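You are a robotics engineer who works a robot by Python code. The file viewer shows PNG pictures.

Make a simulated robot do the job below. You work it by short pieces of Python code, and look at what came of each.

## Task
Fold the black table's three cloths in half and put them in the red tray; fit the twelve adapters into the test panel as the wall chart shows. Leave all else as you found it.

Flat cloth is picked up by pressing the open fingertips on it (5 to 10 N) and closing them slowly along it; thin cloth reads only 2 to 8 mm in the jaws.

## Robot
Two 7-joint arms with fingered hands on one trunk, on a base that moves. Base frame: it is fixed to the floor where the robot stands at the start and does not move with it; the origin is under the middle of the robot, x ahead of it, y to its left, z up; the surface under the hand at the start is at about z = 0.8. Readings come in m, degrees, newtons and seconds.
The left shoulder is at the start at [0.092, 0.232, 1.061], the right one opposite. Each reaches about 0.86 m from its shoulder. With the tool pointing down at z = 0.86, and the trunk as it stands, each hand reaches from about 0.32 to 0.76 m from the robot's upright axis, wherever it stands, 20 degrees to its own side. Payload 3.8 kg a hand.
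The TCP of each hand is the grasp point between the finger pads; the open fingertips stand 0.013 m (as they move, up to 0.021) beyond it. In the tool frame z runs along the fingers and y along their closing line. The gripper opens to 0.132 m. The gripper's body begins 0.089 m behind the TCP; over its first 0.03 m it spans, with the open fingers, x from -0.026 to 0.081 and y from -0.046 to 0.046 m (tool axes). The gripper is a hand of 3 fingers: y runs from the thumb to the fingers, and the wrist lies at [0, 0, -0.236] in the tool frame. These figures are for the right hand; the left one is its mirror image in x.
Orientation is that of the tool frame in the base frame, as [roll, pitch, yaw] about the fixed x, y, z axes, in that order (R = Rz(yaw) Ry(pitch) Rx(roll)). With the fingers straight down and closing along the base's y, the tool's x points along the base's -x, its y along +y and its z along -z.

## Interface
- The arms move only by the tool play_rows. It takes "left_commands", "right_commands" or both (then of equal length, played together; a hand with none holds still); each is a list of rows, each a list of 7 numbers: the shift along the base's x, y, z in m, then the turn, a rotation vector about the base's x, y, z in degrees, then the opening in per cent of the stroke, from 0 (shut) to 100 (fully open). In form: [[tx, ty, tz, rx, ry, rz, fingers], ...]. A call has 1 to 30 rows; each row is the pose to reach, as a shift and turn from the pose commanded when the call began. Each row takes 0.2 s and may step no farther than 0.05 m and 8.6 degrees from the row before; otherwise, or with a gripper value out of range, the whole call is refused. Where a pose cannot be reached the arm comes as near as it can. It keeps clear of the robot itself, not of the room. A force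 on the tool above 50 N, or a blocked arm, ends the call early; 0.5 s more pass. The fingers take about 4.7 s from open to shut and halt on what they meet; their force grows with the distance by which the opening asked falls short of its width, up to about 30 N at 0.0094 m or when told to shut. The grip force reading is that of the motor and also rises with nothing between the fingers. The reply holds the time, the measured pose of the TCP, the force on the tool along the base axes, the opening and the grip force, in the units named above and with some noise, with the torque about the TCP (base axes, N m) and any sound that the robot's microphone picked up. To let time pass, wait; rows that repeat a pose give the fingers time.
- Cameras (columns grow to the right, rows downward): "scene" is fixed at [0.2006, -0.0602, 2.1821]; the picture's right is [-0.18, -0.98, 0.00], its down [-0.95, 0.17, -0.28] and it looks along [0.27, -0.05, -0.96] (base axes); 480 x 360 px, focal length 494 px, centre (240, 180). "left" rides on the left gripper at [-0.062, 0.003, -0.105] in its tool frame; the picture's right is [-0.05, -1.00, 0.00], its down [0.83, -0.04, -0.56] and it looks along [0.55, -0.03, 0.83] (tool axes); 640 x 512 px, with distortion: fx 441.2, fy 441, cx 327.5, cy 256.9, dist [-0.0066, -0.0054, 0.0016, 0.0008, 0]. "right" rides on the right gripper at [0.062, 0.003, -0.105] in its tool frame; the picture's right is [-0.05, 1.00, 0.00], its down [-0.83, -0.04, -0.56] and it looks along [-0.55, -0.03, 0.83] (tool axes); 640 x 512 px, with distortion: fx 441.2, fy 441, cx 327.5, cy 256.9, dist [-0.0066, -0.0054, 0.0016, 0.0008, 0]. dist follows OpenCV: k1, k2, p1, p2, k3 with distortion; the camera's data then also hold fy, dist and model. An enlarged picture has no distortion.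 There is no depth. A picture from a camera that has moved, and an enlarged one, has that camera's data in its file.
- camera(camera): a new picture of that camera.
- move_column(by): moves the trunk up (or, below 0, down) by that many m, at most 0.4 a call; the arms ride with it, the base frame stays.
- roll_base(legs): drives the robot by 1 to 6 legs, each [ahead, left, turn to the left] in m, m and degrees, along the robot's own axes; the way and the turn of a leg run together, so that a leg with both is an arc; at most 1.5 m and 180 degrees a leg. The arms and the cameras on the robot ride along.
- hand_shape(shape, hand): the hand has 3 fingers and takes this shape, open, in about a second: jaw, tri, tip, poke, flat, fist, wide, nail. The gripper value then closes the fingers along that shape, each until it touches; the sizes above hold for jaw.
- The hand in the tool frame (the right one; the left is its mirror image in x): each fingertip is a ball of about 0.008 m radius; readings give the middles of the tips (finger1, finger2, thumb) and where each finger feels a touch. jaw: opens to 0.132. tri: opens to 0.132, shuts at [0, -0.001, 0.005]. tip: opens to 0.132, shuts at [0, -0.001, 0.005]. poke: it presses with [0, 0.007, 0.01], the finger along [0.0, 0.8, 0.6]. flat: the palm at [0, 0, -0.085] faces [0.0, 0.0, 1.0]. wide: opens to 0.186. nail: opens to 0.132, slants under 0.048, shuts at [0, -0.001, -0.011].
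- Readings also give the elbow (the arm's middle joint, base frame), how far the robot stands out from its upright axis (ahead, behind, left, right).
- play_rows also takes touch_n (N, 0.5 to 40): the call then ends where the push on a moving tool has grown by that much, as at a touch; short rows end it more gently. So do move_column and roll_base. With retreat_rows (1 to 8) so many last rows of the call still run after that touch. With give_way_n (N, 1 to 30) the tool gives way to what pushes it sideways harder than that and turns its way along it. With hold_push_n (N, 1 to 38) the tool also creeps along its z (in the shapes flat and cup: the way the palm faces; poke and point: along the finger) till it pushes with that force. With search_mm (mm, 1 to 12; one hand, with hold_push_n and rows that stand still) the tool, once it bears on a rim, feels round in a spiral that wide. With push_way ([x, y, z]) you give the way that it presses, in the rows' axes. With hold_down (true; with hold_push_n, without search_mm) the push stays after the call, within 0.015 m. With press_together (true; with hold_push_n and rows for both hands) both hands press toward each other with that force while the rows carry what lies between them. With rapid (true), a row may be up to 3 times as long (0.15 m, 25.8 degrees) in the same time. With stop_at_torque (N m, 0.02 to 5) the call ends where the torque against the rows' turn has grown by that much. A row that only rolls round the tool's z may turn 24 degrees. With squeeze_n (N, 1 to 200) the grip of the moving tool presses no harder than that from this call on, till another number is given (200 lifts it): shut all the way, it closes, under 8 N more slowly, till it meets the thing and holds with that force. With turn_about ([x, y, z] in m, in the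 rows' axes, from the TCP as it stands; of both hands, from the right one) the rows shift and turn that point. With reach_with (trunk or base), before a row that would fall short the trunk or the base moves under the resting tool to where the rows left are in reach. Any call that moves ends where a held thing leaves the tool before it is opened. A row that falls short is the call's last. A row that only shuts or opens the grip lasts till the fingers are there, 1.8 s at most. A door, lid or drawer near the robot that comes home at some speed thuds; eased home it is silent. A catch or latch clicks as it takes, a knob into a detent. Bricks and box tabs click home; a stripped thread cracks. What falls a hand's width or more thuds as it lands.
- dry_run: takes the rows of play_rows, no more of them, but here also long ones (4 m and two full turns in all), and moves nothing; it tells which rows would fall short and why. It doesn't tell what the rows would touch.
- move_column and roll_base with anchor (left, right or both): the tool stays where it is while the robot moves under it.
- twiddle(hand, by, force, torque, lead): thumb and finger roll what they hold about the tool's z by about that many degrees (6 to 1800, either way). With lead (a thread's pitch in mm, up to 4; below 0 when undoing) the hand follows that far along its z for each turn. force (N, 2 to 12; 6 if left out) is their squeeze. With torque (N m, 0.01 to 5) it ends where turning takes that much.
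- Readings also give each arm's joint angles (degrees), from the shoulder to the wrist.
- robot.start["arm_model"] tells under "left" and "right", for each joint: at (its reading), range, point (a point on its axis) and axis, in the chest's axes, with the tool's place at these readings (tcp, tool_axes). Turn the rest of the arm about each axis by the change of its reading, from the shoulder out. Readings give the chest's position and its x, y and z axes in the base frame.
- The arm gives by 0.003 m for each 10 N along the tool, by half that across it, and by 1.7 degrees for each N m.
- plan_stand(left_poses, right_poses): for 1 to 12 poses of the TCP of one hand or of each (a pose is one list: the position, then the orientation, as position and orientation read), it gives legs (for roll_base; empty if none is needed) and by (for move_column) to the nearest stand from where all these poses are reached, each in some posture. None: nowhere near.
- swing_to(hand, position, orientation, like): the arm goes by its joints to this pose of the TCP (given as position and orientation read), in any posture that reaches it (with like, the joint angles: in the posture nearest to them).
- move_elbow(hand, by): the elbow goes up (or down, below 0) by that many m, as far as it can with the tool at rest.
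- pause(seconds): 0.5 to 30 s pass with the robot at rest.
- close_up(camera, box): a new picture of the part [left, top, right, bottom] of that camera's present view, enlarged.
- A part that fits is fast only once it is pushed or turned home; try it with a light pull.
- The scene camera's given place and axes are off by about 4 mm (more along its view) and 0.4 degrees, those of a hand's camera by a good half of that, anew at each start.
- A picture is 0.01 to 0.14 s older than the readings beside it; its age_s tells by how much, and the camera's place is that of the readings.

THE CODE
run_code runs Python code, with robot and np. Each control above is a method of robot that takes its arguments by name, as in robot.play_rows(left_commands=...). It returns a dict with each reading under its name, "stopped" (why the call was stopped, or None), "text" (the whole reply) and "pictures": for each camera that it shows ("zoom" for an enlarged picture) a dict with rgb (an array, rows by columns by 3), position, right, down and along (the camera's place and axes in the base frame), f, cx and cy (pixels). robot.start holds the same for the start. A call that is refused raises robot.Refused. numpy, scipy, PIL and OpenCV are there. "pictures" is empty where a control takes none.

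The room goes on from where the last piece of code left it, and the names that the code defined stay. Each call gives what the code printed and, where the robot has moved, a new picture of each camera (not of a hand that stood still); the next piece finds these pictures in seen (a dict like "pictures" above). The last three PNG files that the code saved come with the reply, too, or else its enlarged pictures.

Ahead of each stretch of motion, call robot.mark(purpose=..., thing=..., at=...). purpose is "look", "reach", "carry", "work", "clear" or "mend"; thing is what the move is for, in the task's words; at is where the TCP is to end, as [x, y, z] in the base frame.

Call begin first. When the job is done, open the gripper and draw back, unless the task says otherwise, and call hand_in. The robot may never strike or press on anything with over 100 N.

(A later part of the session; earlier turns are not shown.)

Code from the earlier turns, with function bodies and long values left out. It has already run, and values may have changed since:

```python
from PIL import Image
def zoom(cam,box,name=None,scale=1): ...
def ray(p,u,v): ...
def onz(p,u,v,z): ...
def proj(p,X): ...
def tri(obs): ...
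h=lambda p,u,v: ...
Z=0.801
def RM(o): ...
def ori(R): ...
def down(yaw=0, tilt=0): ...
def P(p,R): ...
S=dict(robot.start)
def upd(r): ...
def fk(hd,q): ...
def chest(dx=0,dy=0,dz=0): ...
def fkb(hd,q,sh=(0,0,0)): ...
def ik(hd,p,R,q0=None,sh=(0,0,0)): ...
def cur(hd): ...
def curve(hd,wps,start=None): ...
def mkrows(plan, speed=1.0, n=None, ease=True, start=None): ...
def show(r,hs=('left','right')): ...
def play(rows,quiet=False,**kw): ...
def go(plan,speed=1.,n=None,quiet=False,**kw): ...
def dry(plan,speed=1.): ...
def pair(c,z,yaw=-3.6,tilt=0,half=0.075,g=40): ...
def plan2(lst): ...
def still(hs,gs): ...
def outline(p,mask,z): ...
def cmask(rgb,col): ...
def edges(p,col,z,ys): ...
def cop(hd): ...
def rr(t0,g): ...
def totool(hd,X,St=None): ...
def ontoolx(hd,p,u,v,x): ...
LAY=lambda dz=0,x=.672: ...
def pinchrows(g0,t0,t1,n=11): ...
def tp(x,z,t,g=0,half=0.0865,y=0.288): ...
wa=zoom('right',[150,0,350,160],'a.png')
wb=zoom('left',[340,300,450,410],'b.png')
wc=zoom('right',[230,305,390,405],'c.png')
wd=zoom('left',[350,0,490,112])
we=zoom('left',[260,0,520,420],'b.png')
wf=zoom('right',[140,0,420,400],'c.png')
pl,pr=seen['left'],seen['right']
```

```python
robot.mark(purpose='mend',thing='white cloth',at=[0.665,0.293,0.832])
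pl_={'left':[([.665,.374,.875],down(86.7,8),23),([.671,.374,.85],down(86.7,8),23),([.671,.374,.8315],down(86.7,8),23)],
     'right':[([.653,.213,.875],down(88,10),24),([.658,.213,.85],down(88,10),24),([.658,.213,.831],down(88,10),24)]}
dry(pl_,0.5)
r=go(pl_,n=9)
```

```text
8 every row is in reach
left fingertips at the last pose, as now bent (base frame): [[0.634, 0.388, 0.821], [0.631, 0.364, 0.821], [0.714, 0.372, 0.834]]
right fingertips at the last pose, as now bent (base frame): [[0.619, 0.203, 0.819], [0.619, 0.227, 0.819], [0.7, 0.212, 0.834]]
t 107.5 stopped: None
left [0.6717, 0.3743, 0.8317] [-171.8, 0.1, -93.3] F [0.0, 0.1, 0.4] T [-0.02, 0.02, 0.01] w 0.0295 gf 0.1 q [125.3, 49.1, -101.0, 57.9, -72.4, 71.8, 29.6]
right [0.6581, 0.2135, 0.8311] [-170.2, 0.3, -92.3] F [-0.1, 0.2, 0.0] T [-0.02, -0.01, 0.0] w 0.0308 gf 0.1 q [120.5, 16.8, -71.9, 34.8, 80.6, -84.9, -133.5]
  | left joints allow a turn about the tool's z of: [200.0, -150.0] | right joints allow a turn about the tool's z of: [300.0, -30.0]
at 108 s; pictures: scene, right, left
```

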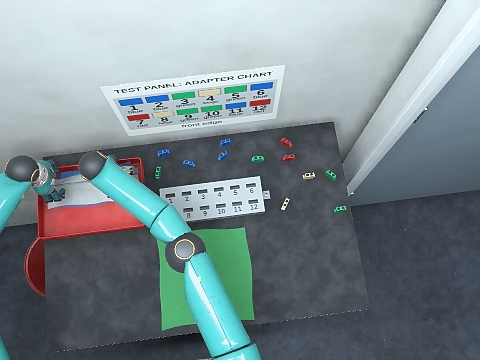

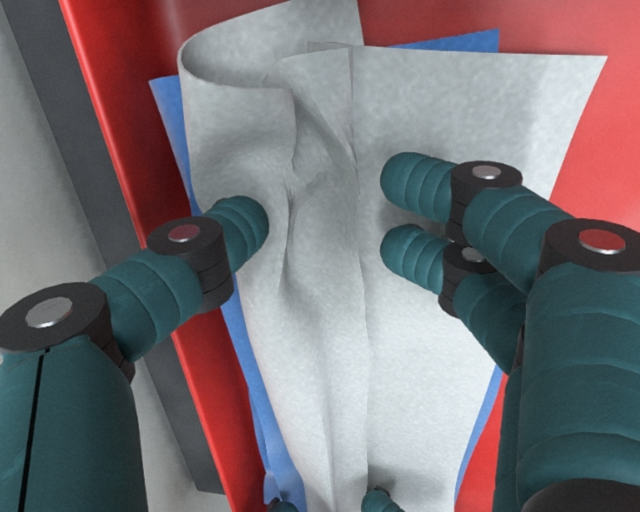

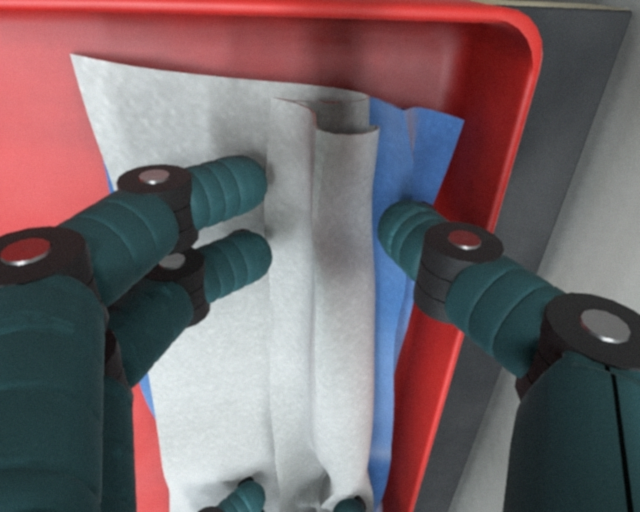

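```python
r=play({'left_commands':[[0,0,dz,0,0,0,g] for dz,g in [(0,19),(-.001,15),(-.002,11),(-.003,7),(-.003,3),(-.003,0),(-.003,0)]],
        'right_commands':[[0,0,dz,0,0,0,g] for dz,g in [(-.001,20),(-.002,16),(-.003,12),(-.003,8),(-.003,4),(-.003,0),(-.003,0)]]},squeeze_n=12)
print(S['left_fingertips'],S['right_fingertips'])
```

```text
t 109.8 stopped: None
left [0.6717, 0.3742, 0.8285] [-171.8, 0.1, -93.3] F [-0.3, -0.4, 0.3] T [0.0, -0.03, 0.01] w 0.0034 gf 11.5 q [125.0, 49.0, -101.0, 57.9, -72.6, 71.5, 29.6]
right [0.658, 0.2134, 0.8284] [-170.2, 0.3, -92.3] F [-0.2, 0.5, 0.1] T [-0.02, -0.02, 0.0] w 0.0011 gf 11.7 q [120.3, 16.8, -71.9, 35.0, 80.4, -84.6, -133.4]
  | left joints allow a turn about the tool's z of: [200.0, -150.0] | right joints allow a turn about the tool's z of: [300.0, -30.0]
[[-0.0117, 0.007, 0.0036], [0.0115, 0.006, 0.0034], [0.0, -0.0053, 0.0015]] [[0.012, 0.0033, 0.0024], [-0.0124, 0.0055, 0.0043], [-0.0005, -0.0039, 0.0006]]
at 110 s; pictures: scene, right, left
```

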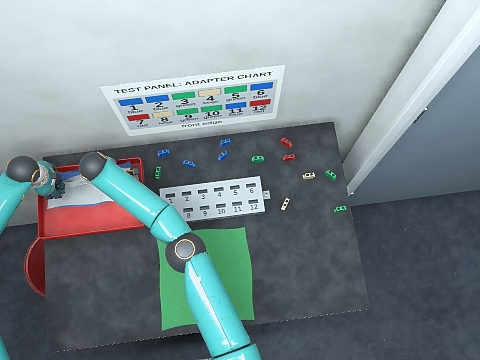

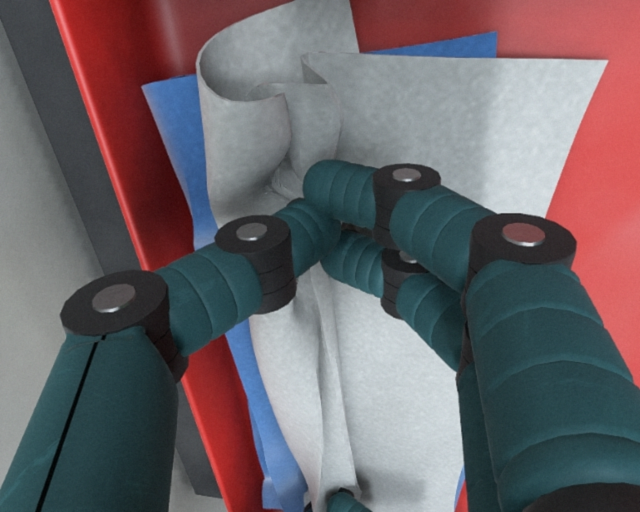

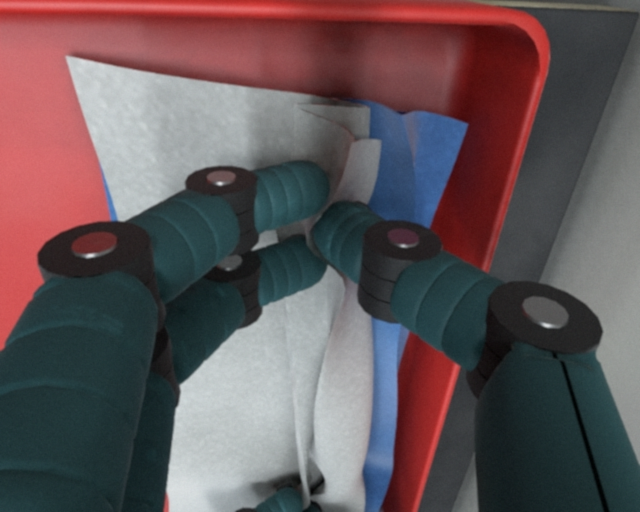

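```python
zoom('right',[240,130,400,290],'a.png');zoom('left',[250,130,410,300],'b.png');zoom('left',[250,432,380,512],'c.png')
```

```text
at 110 s; pictures: a.png, b.png, c.png
```

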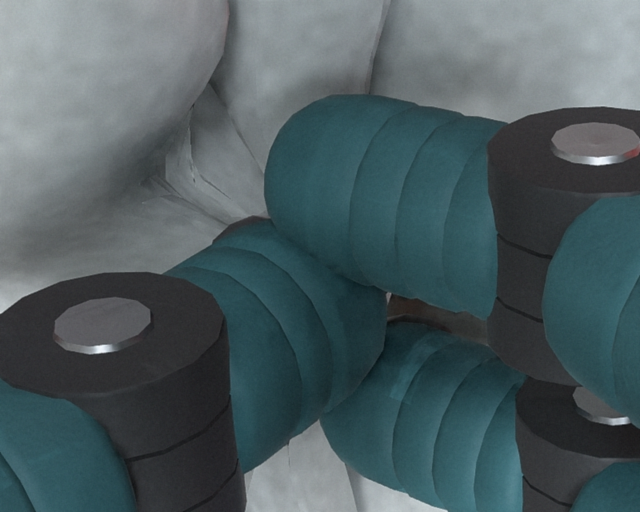

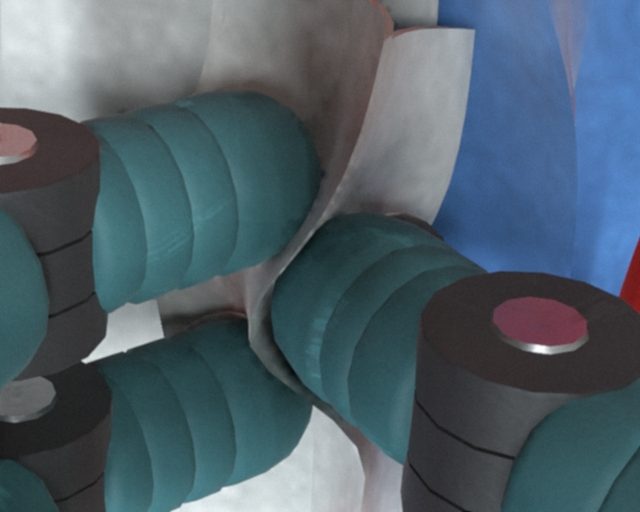

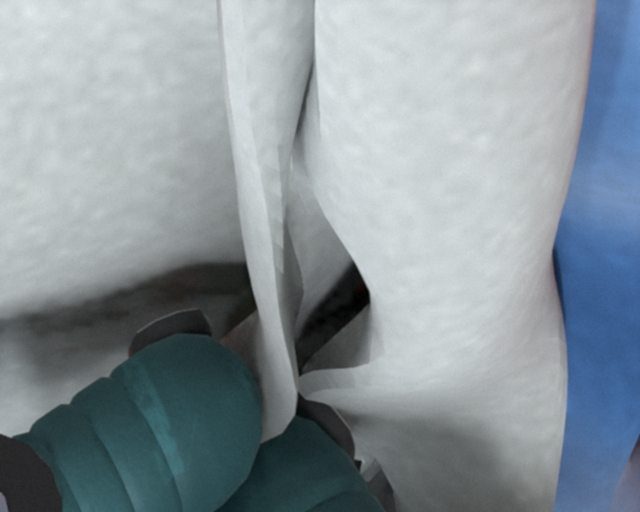

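```python
pL,RL=cur('left');pR,RR_=cur('right')
r=go({'left':[(pL+[-.012,-.001,.02],RL,0),(pL+[-.035,-.002,.05],RL,0)],'right':[(pR+[-.009,0.001,.02],RR_,0),(pR+[-.031,0.002,.05],RR_,0)]},n=6,squeeze_n=15)
```

```text
t 111.6 stopped: stopped in row 6 (right hand): the held thing left the tool; the commanded pose is now the measured one
left [0.6368, 0.3724, 0.8785] [-171.8, 0.1, -93.3] F [0.1, -0.1, 0.2] T [0.0, 0.04, 0.01] w 0.0014 gf 14.8 q [132.4, 56.0, -102.8, 71.0, -71.6, 73.9, 36.0]
right [0.6266, 0.2151, 0.8778] [-170.3, 0.2, -92.4] F [-0.1, 0.0, -0.1] T [0.0, -0.02, 0.0] w 0.0 gf 14.8 q [123.8, 24.3, -72.9, 51.2, 84.3, -89.6, -123.8]
  | left joints allow a turn about the tool's z of: [210.0, -140.0] | right joints allow a turn about the tool's z of: [300.0, -40.0] | stopped in row 6 (right hand): the held thing left the tool; the commanded pose is now the measured one
at 112 s; pictures: scene, right, left
```

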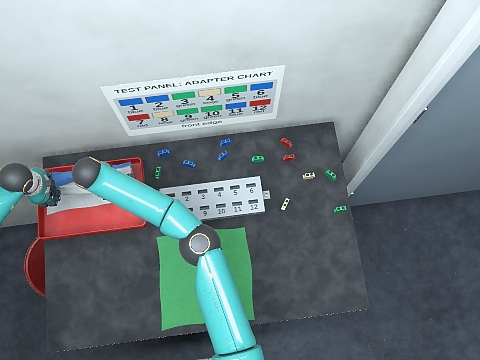

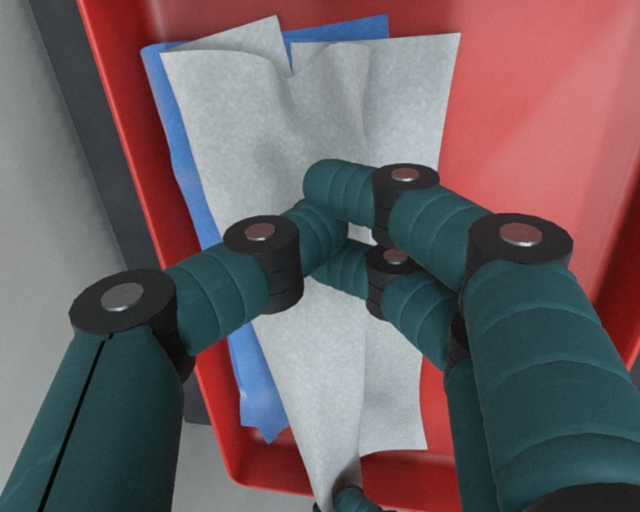

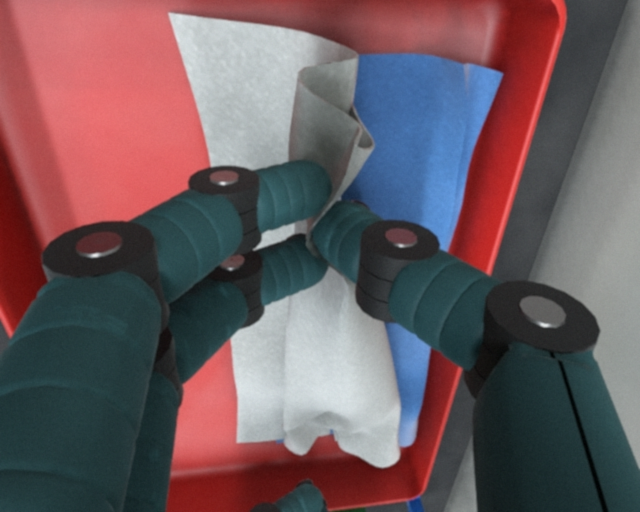

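```python
pl,pr=seen['left'],seen['right']
wa=zoom('right',[140,0,470,200],'a.png');wb=zoom('left',[220,330,430,490],'b.png')
for t in (0,3,6):
    print(t,ik('right',np.array([.647,.205,.828]),down(88,t)))
print(cur('right')[0],S['chest position'])
```

```text
0 (array([ 124.2469,    7.9024,  -77.2389,   10.9421,   92.6136,  -89.2897, -148.3755]), np.float64(5.137428986731814))
3 (array([ 122.4335,   12.072 ,  -72.394 ,   21.3107,   86.0618,  -88.9811, -142.5136]), np.float64(0.015501569351690763))
6 (array([ 120.8188,   17.9475,  -73.3892,   35.0323,   84.7989,  -86.9912, -134.8106]), np.float64(0.0036230135488351696))
[0.6266 0.2151 0.8778] [0.0222, 0.1822, 1.0455]
at 112 s; pictures: a.png, b.png
```

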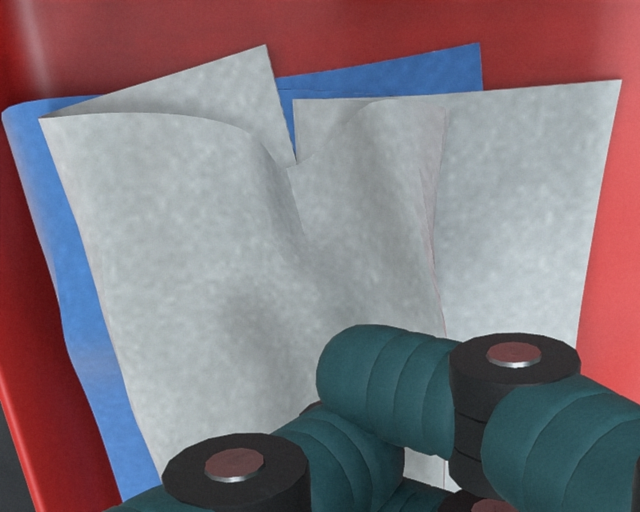

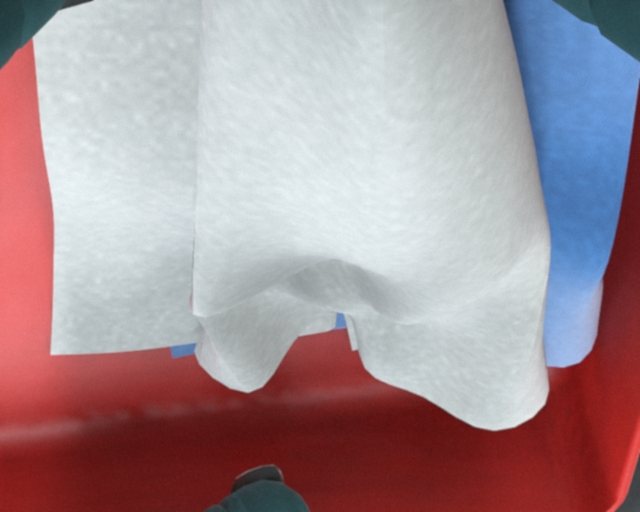

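```python
for nm,a,b in [('corner',(621,80),(51,354)),('edge',(447,100),(195,350)),('bump',(380,99),(250,392)),('dip',(290,168),(345,315)),('farbump',(150,113),(495,430)),('far',(40,119),(548,395))]:
    X,e=tri([(wa,*a),(wb,*b)]);print(nm,X,round(e[0],4))
pl_={'right':[([.629,.208,.868],down(88,4),27),([.631,.204,.85],down(88,0),27),([.631,.204,.8255],down(88,-1),27)]}
dry(pl_)
r=go(pl_,n=7)
```

```text
corner [0.5876 0.1771 0.8072] 0.0018
edge [0.6179 0.1776 0.8113] 0.0019
bump [0.6285 0.1752 0.8212] 0.0019
dip [0.6487 0.1868 0.8141] 0.0011
farbump [0.6717 0.173  0.8333] 0.004
far [0.6887 0.173  0.8295] 0.0008
4 every row is in reach
right fingertips at the last pose, as now bent (base frame): [[0.628, 0.192, 0.823], [0.63, 0.216, 0.823], [0.633, 0.204, 0.825]]
t 113.4 stopped: None
right [0.6307, 0.2038, 0.8257] [179.1, 0.1, -92.1] F [0.0, 0.2, -0.1] T [-0.03, 0.0, 0.0] w 0.0356 gf 0.0 q [121.8, 12.7, -71.3, 22.7, 87.3, -92.2, -141.9]
  | right joints allow a turn about the tool's z of: [310.0, -30.0]
at 113 s; pictures: scene, right
```

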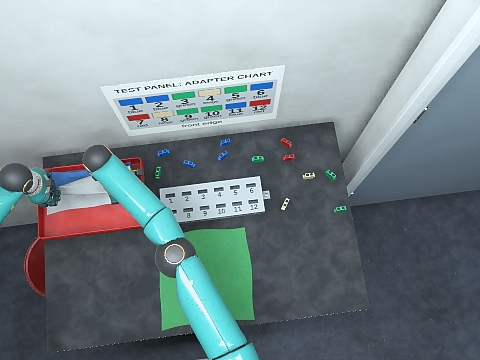

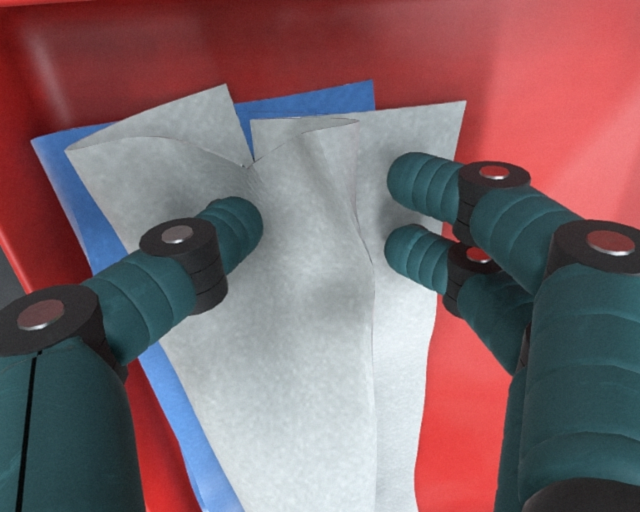

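```python
r=play({'right_commands':[[-.001,0,-.002,0,1.5,0,27],[-.001,0,-.005,0,1.5,0,27],[-.001,0,-.008,0,1.5,0,27]]},touch_n=1.5)
print(cop('right'))
```

```text
t 114.7 stopped: stopped in row 3 (right hand): the force on the tool changed by as much as was asked; the commanded pose now lies on the row's line, as far along as the tool got
right [0.6288, 0.2035, 0.8226] [177.9, -0.2, -92.0] F [-0.3, 0.4, 1.3] T [-0.02, -0.07, 0.0] w 0.0346 gf 0.0 q [122.5, 7.8, -66.1, 12.5, 82.3, -93.3, -147.4]
  | right joints allow a turn about the tool's z of: [320.0, -20.0] | stopped in row 3 (right hand): the force on the tool changed by as much as was asked; the commanded pose now lies on the row's line, as far along as the tool got
(np.float64(0.0568), np.float64(-0.0194))
at 115 s; pictures: scene, right
```

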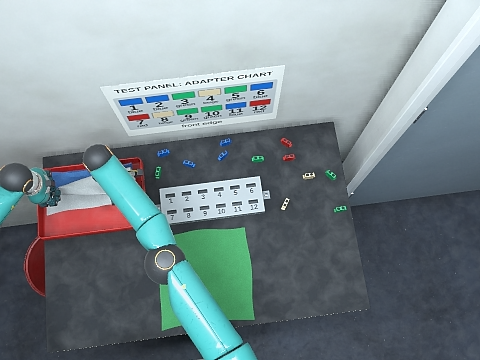

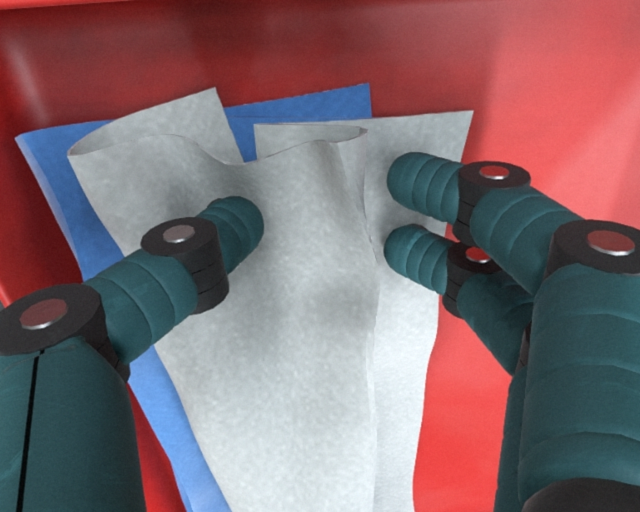

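```python
r=play({'right_commands':[[0,0,dz,0,0,0,g] for dz,g in [(-.0003,23),(-.0005,19),(-.0007,15),(-.0008,11),(-.001,7),(-.001,3),(-.001,0),(-.001,0)]]},squeeze_n=13)
print(S['right_fingertips'])
zoom('right',[200,70,440,262],'a.png');zoom('left',[230,380,430,512],'b.png')
```

```text
t 117.2 stopped: None
right [0.6285, 0.2031, 0.8213] [177.8, -0.2, -92.0] F [-0.3, 0.6, 1.4] T [-0.01, 0.0, 0.0] w 0.0085 gf 12.8 q [122.1, 8.8, -67.1, 14.4, 83.3, -93.3, -146.3]
  | right joints allow a turn about the tool's z of: [320.0, -20.0]
[[0.0114, 0.0094, 0.0026], [-0.0124, 0.0093, 0.0037], [-0.0003, -0.0059, 0.0013]]
at 117 s; pictures: scene, right, a.png, b.png
```

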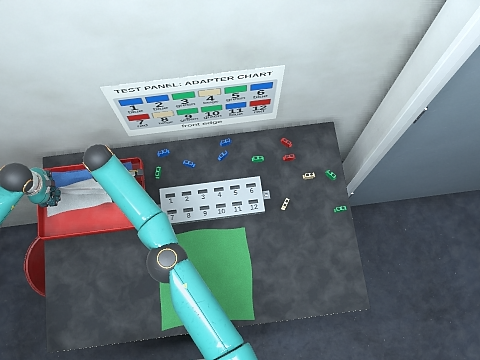

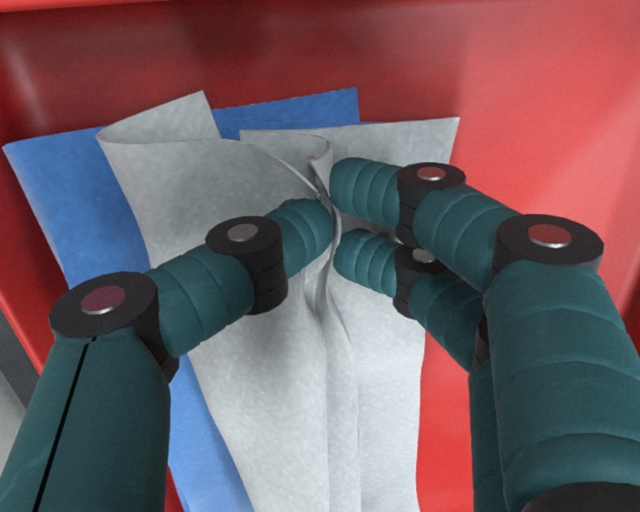

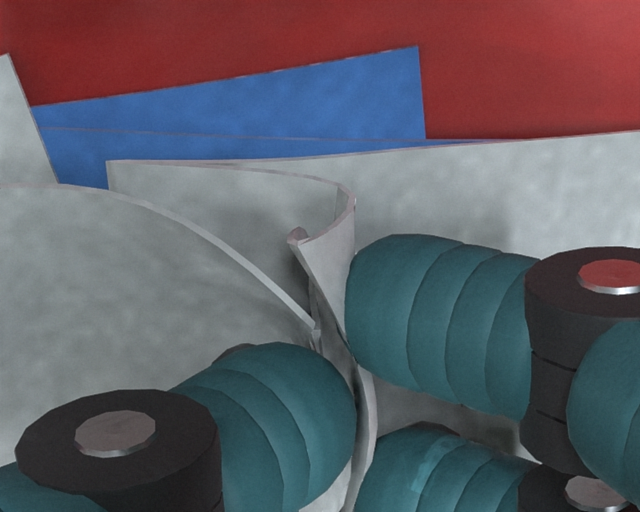

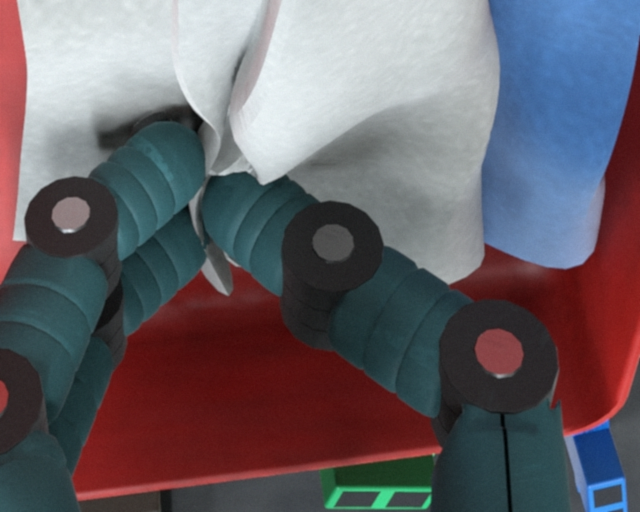

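```python
def tp(x,z,t,g=0,half=0.0845,y=0.288): return pair((x,y),z,yaw=-3.3,tilt=t,half=half,g=g)
pL,RL=cur('left');pR,RR_=cur('right')
w1=((pL+[-.004,0,.002],RL,0),([.622,.2035,.85],down(88,3),0))
r=go(plan2([w1,tp(.615,.895,8),tp(.60,.93,8)]),n=8)
```

```text
t 119.3 stopped: None
left [0.6049, 0.3725, 0.9301] [-171.8, 0.1, -93.3] F [0.2, -0.1, 0.0] T [0.01, 0.05, 0.01] w 0.0014 gf 15.3 q [137.9, 61.1, -101.4, 79.0, -70.9, 78.6, 39.9]
right [0.5949, 0.2032, 0.9292] [-172.1, 0.4, -93.2] F [-0.4, 0.1, -0.2] T [-0.01, -0.06, -0.01] w 0.0041 gf 12.5 q [123.4, 28.5, -63.0, 60.5, 81.7, -99.9, -118.6]
  | left joints allow a turn about the tool's z of: [210.0, -140.0] | right joints allow a turn about the tool's z of: [290.0, -50.0]
at 119 s; pictures: scene, right, left
```

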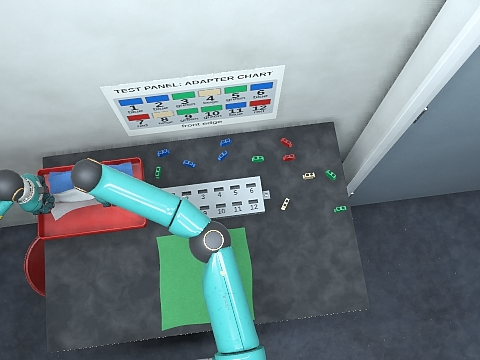

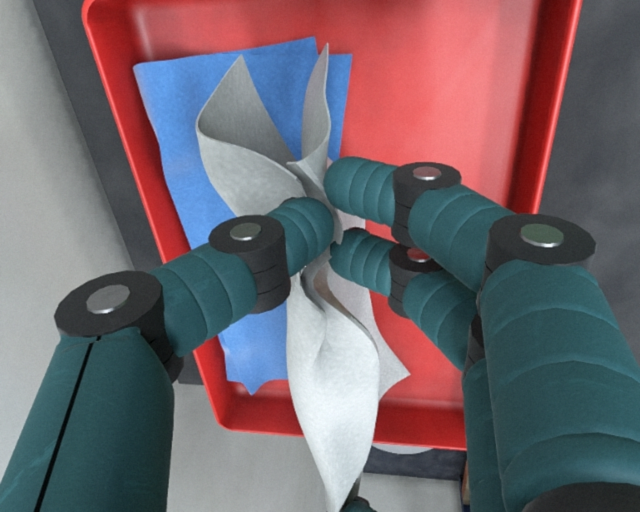

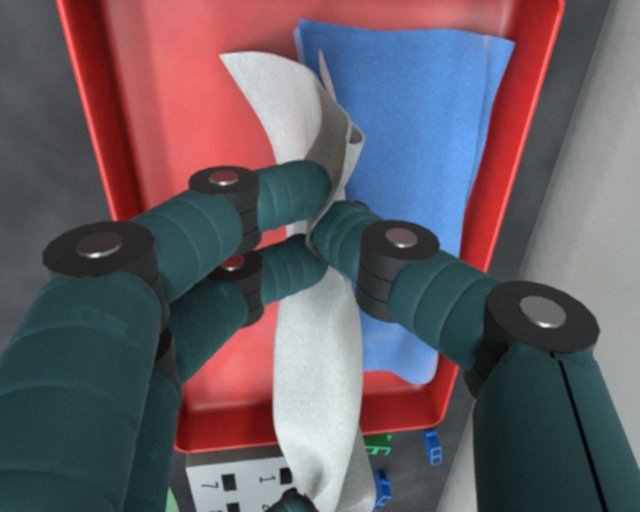

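```python
pl,pr=seen['left'],seen['right']
X,e=tri([(pl,220,55),(pr,410,375)]);print('L near corner',X,e,np.linalg.norm(X-cur('left')[0]))
for nm,p,uv in [('L far',pl,(320,50)),('R near',pr,(327,43)),('R far',pr,(243,55))]:
    print(nm,[onz(p,*uv,z) for z in (.81,.825,.84)])
zoom('left',[200,20,440,212],'a.png');zoom('right',[170,20,430,228],'b.png');zoom('right',[240,240,440,512],'c.png')
```

```text
L near corner [0.572  0.3983 0.8079] [0.00045392606625197624, 0.0004539260662521121] 0.12920997258856154
L far [array([0.6179, 0.3994, 0.81  ]), array([0.6161, 0.4018, 0.825 ]), array([0.6142, 0.4041, 0.84  ])]
R near [array([0.6087, 0.1718, 0.81  ]), array([0.6064, 0.1698, 0.825 ]), array([0.6041, 0.1678, 0.84  ])]
R far [array([0.65  , 0.1734, 0.81  ]), array([0.6448, 0.1712, 0.825 ]), array([0.6397, 0.1691, 0.84  ])]
at 120 s; pictures: a.png, b.png, c.png
```

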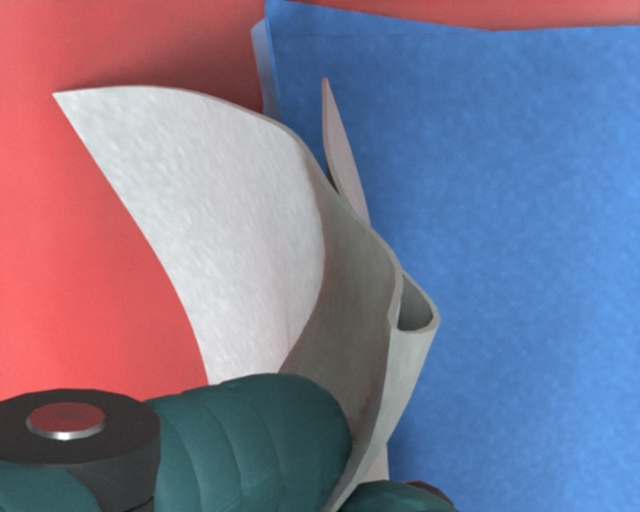

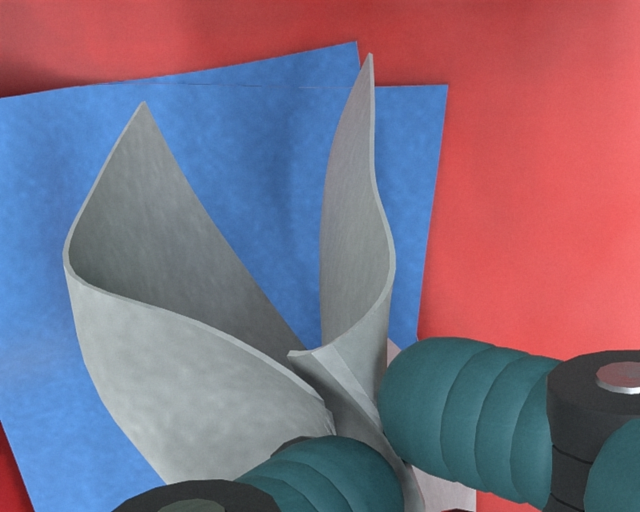

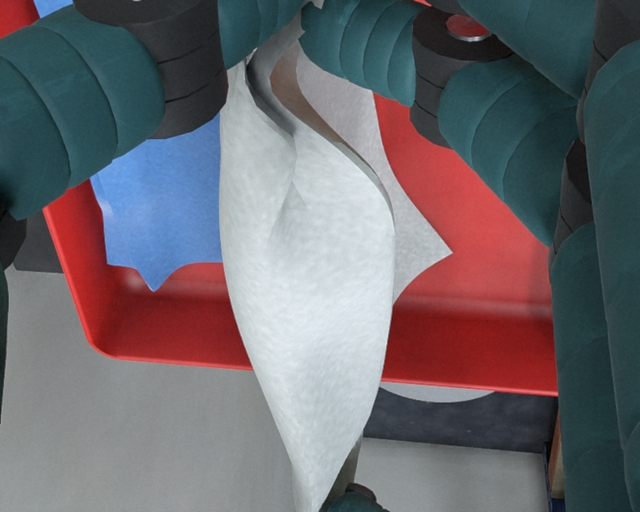

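```python
robot.mark(purpose='mend',thing='white cloth',at=[0.34,0.288,0.83])
r=go(plan2([tp(.575,.975,5),tp(.45,.99,0),tp(.335,.965,0),tp(.335,.935,0),tp(.36,.91,2)]),n=14)
```

```text
t 123.3 stopped: None
left [0.3646, 0.3728, 0.9096] [-178.2, 0.4, -93.3] F [0.0, -0.2, 0.3] T [0.02, 0.01, 0.0] w 0.0014 gf 15.2 q [142.8, 83.2, -97.5, 132.2, -70.4, 79.6, 71.3]
right [0.3551, 0.2041, 0.9101] [-178.2, 0.0, -93.3] F [-0.4, 0.1, -0.1] T [-0.01, -0.06, 0.0] w 0.0041 gf 13.0 q [130.1, 41.6, -73.9, 113.8, 104.1, -90.0, -75.2]
  | left joints allow a turn about the tool's z of: [240.0, -100.0] | right joints allow a turn about the tool's z of: [260.0, -100.0]
at 123 s; pictures: scene, right, left
```

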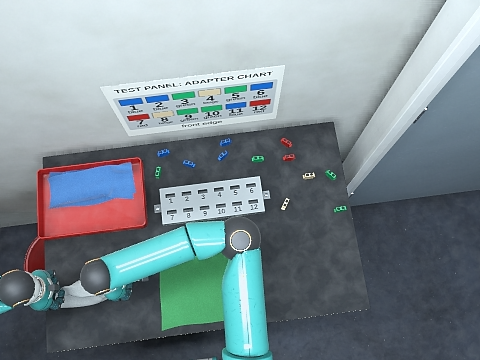

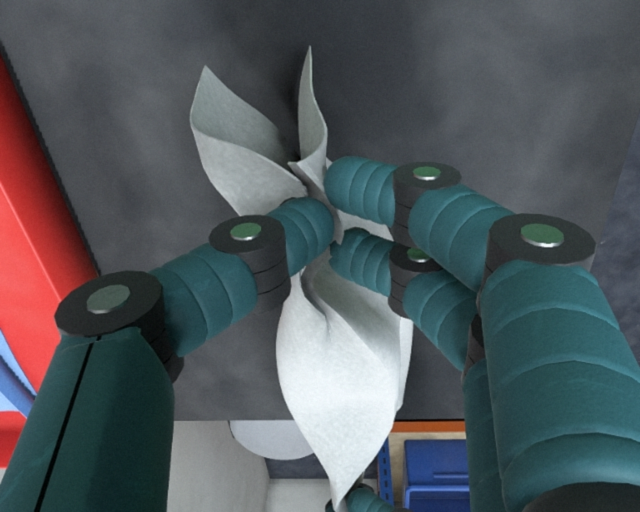

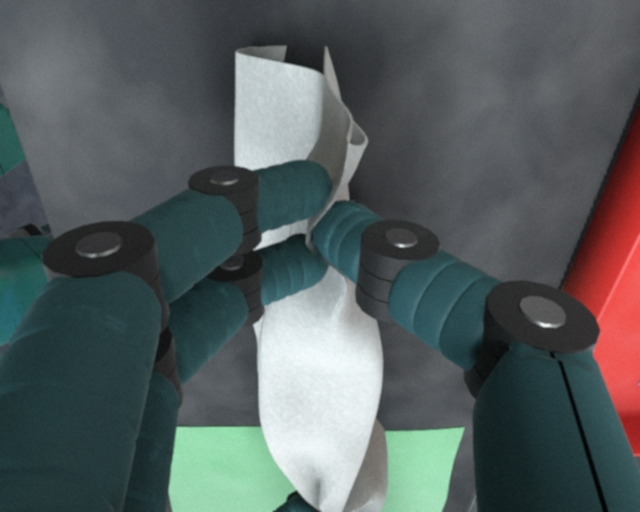

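```python
r=go(plan2([tp(.405,.897,3),tp(.44,.862,3),tp(.46,.83,3)]),n=8)
z=zoom('scene',[30,215,180,327],'a.png',2)
```

```text
t 125.9 stopped: None
left [0.4654, 0.3728, 0.8304] [-177.1, 0.1, -93.3] F [0.0, -0.1, 0.4] T [0.01, 0.01, 0.0] w 0.0014 gf 14.7 q [131.4, 73.1, -102.5, 114.1, -80.2, 70.7, 61.7]
right [0.4554, 0.2039, 0.8302] [-176.7, 0.3, -93.3] F [-0.1, 0.3, 0.1] T [-0.04, -0.02, 0.0] w 0.0041 gf 13.5 q [121.8, 39.1, -80.6, 98.2, 92.7, -84.7, -90.9]
  | left joints allow a turn about the tool's z of: [230.0, -110.0] | right joints allow a turn about the tool's z of: [260.0, -80.0]
at 126 s; pictures: scene, right, left, a.png
```

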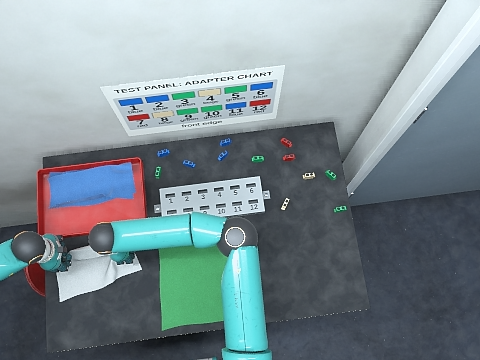

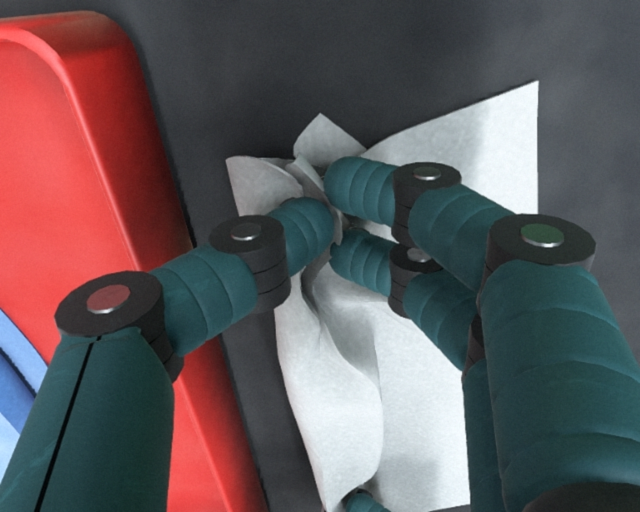

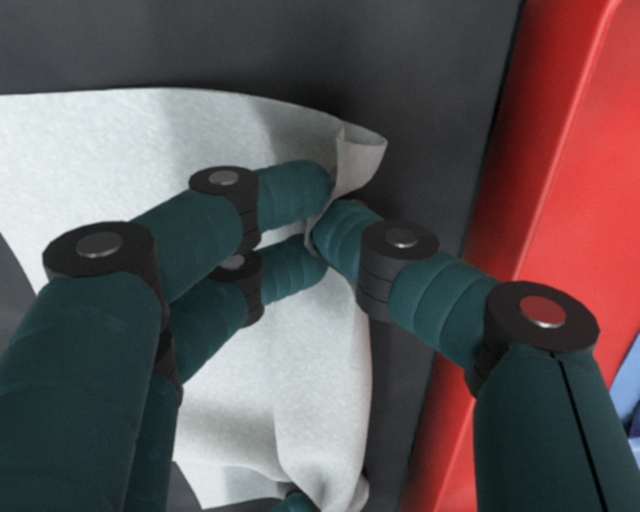

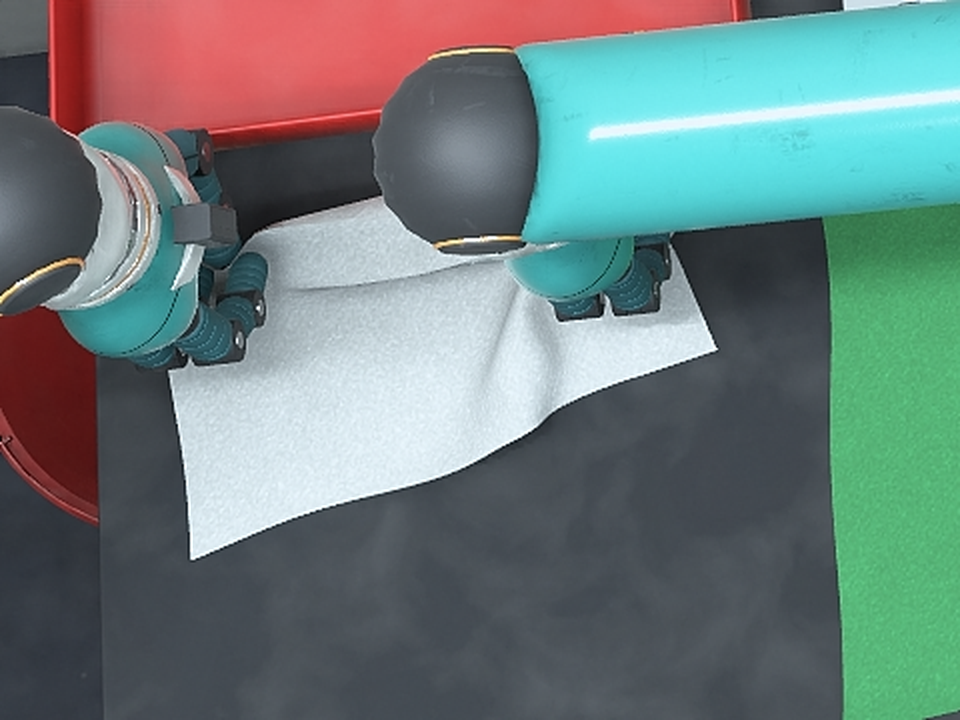

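```python
cL=onz(*h(z,191,558),Z);cR=onz(*h(z,718,350),Z);print(cL,cR,[onz(*h(z,*uv),Z)[:2] for uv in [(270,528),(330,508),(640,378),(590,398)]])
r=go(plan2([tp(.459,.832,3,g=16)]),n=3,quiet=True)
r=go({'left':[([.46,.373,.865],down(86.7,3),32),([.385,.376,.875],down(96,-1.5),32)],'right':[([.452,.204,.865],down(86.7,3),32),([.405,.222,.875],down(100,-1.2),32)]},n=7)
z=zoom('scene',[30,215,180,327],'a.png',2)
```

```text
[0.3413 0.4115 0.801 ] [0.3888 0.1809 0.801 ] [array([0.3479, 0.3775]), array([0.3517, 0.3517]), array([0.3828, 0.2155]), array([0.3782, 0.2376])]
t 128.7 stopped: None
left [0.3845, 0.3757, 0.8755] [178.7, 0.5, -84.1] F [0.4, -0.1, 0.5] T [0.01, 0.06, 0.0] w 0.0423 gf 0.2 q [138.1, 80.2, -100.6, 127.2, -72.6, 76.8, 76.7]
right [0.4042, 0.222, 0.8752] [179.2, 0.1, -79.8] F [-0.1, 0.0, -0.1] T [0.0, -0.03, -0.01] w 0.0405 gf 0.0 q [124.7, 37.2, -75.3, 101.4, 100.0, -90.2, -98.3]
  | left joints allow a turn about the tool's z of: [250.0, -100.0] | right joints allow a turn about the tool's z of: [300.0, -70.0]
at 129 s; pictures: scene, right, left, a.png
```

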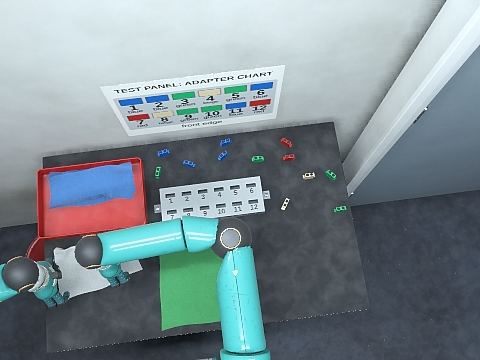

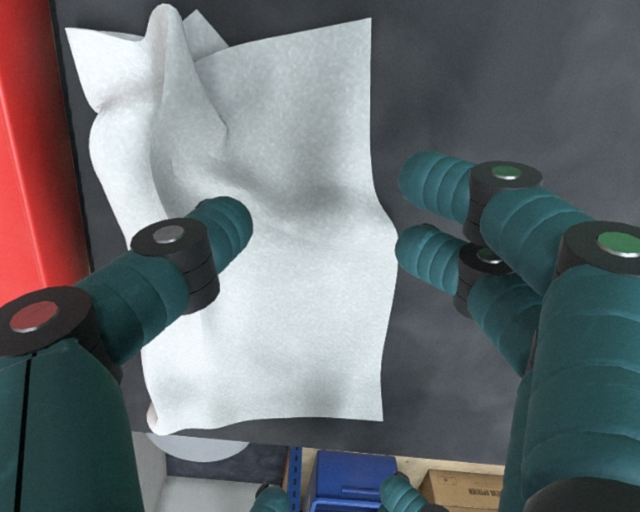

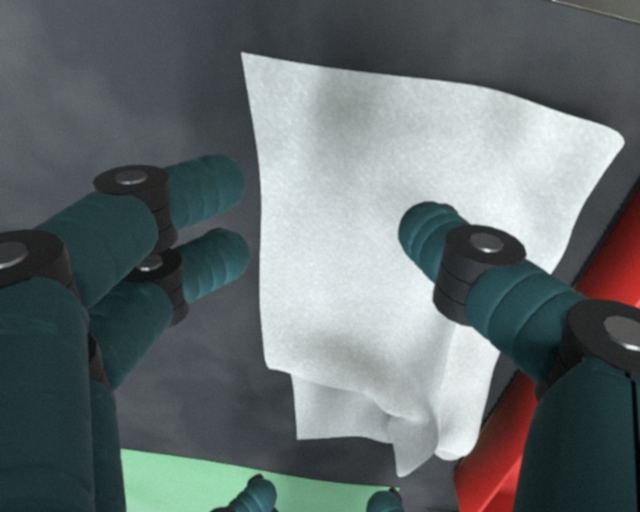

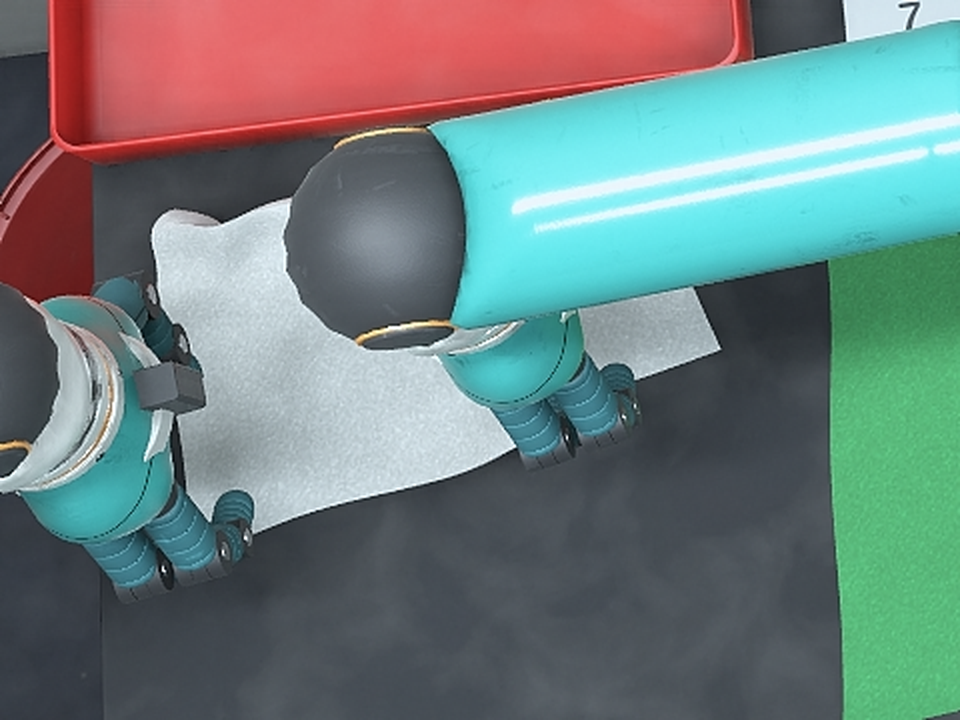

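```python
pl,pr=seen['left'],seen['right']
print('R',[onz(pr,*uv,Z)[:2] for uv in [(371,17),(370,80),(371,140),(373,180),(230,46),(226,130),(197,9)]])
print('L',[onz(pl,*uv,Z)[:2] for uv in [(242,52),(252,120),(259,180),(400,74),(480,86)]])
zoom('left',[220,30,640,300],'a.png')
zoom('scene',[30,150,160,248],'b.png',2)
```

```text
R [array([0.3941, 0.1743]), array([0.3906, 0.1956]), array([0.386 , 0.2189]), array([0.3819, 0.2365]), array([0.4441, 0.1901]), array([0.4456, 0.2219]), array([0.4558, 0.1793])]
L [array([0.3447, 0.4045]), array([0.3501, 0.3795]), array([0.3548, 0.3536]), array([0.4051, 0.4062]), array([0.4367, 0.4069])]
at 129 s; pictures: a.png, b.png
```

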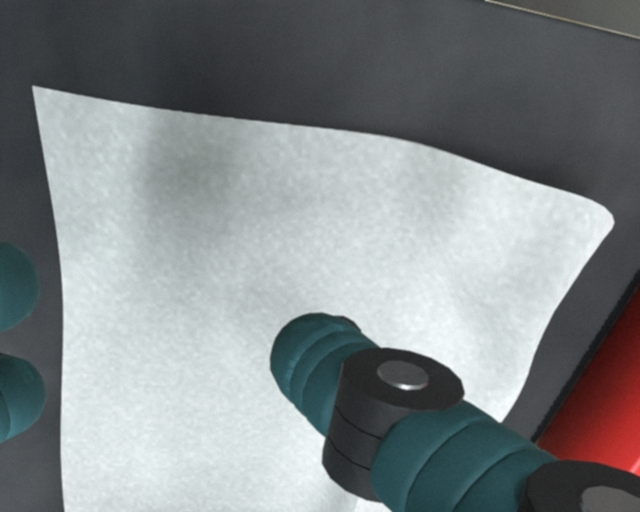

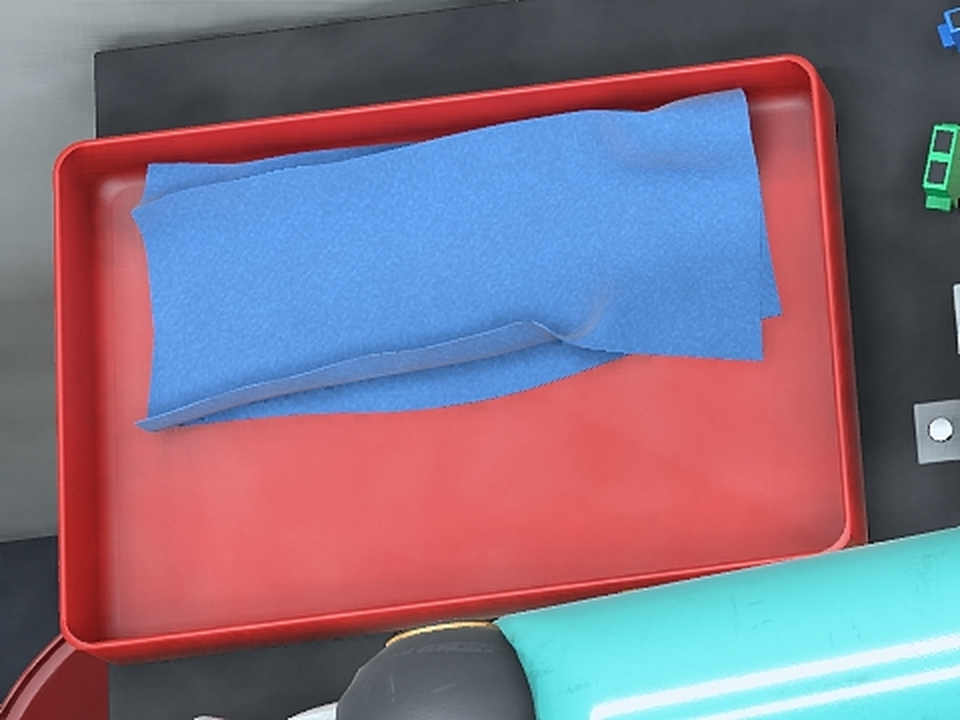

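```python
robot.mark(purpose='mend',thing='blue cloth',at=[0.585,0.315,0.826])
Rs=down(86.7,6)
r=go({'left':[([.50,.35,.895],down(90,4),20),([.635,.315,.875],Rs,20),([.66,.315,.845],Rs,20),([.655,.315,.829],Rs,20)]},n=10)
```

```text
t 131.1 stopped: None
left [0.6552, 0.3156, 0.8289] [-174.2, 0.1, -93.0] F [-0.2, -0.1, 0.3] T [0.01, -0.02, 0.01] w 0.026 gf 0.1 q [125.6, 43.3, -98.2, 57.6, -73.5, 75.3, 35.8]
  | left joints allow a turn about the tool's z of: [200.0, -140.0]
at 131 s; pictures: scene, left
```

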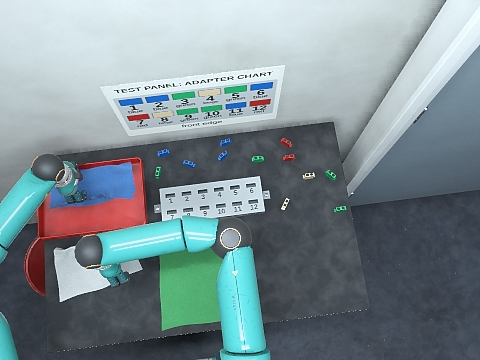

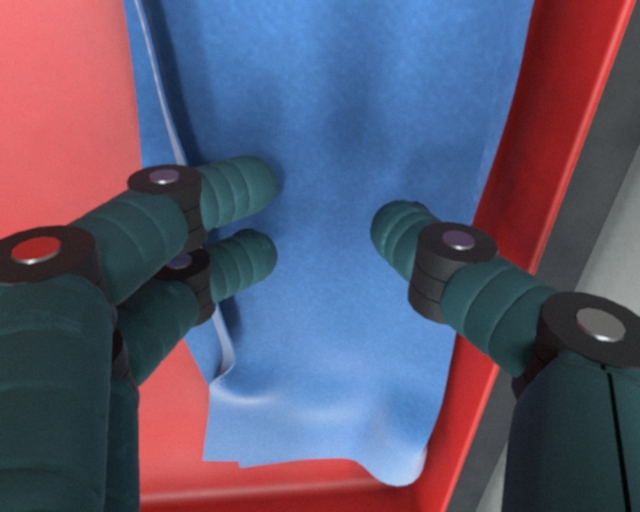

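```python
r=go({'left':[([.625,.315,.8265],Rs,20),([.592,.315,.8255],Rs,20),([.583,.317,.85],Rs,25),([.55,.33,.885],down(90,4),32)]},n=9)
zoom('scene',[30,150,160,248],'b.png',2)
```

```text
t 133.3 stopped: None
left [0.55, 0.33, 0.8851] [-176.0, 0.1, -90.3] F [0.2, -0.4, 0.4] T [0.07, 0.04, 0.01] w 0.0421 gf 0.0 q [134.6, 60.2, -99.5, 90.9, -72.8, 77.0, 54.9]
  | left joints allow a turn about the tool's z of: [230.0, -120.0]
at 133 s; pictures: scene, left, b.png
```

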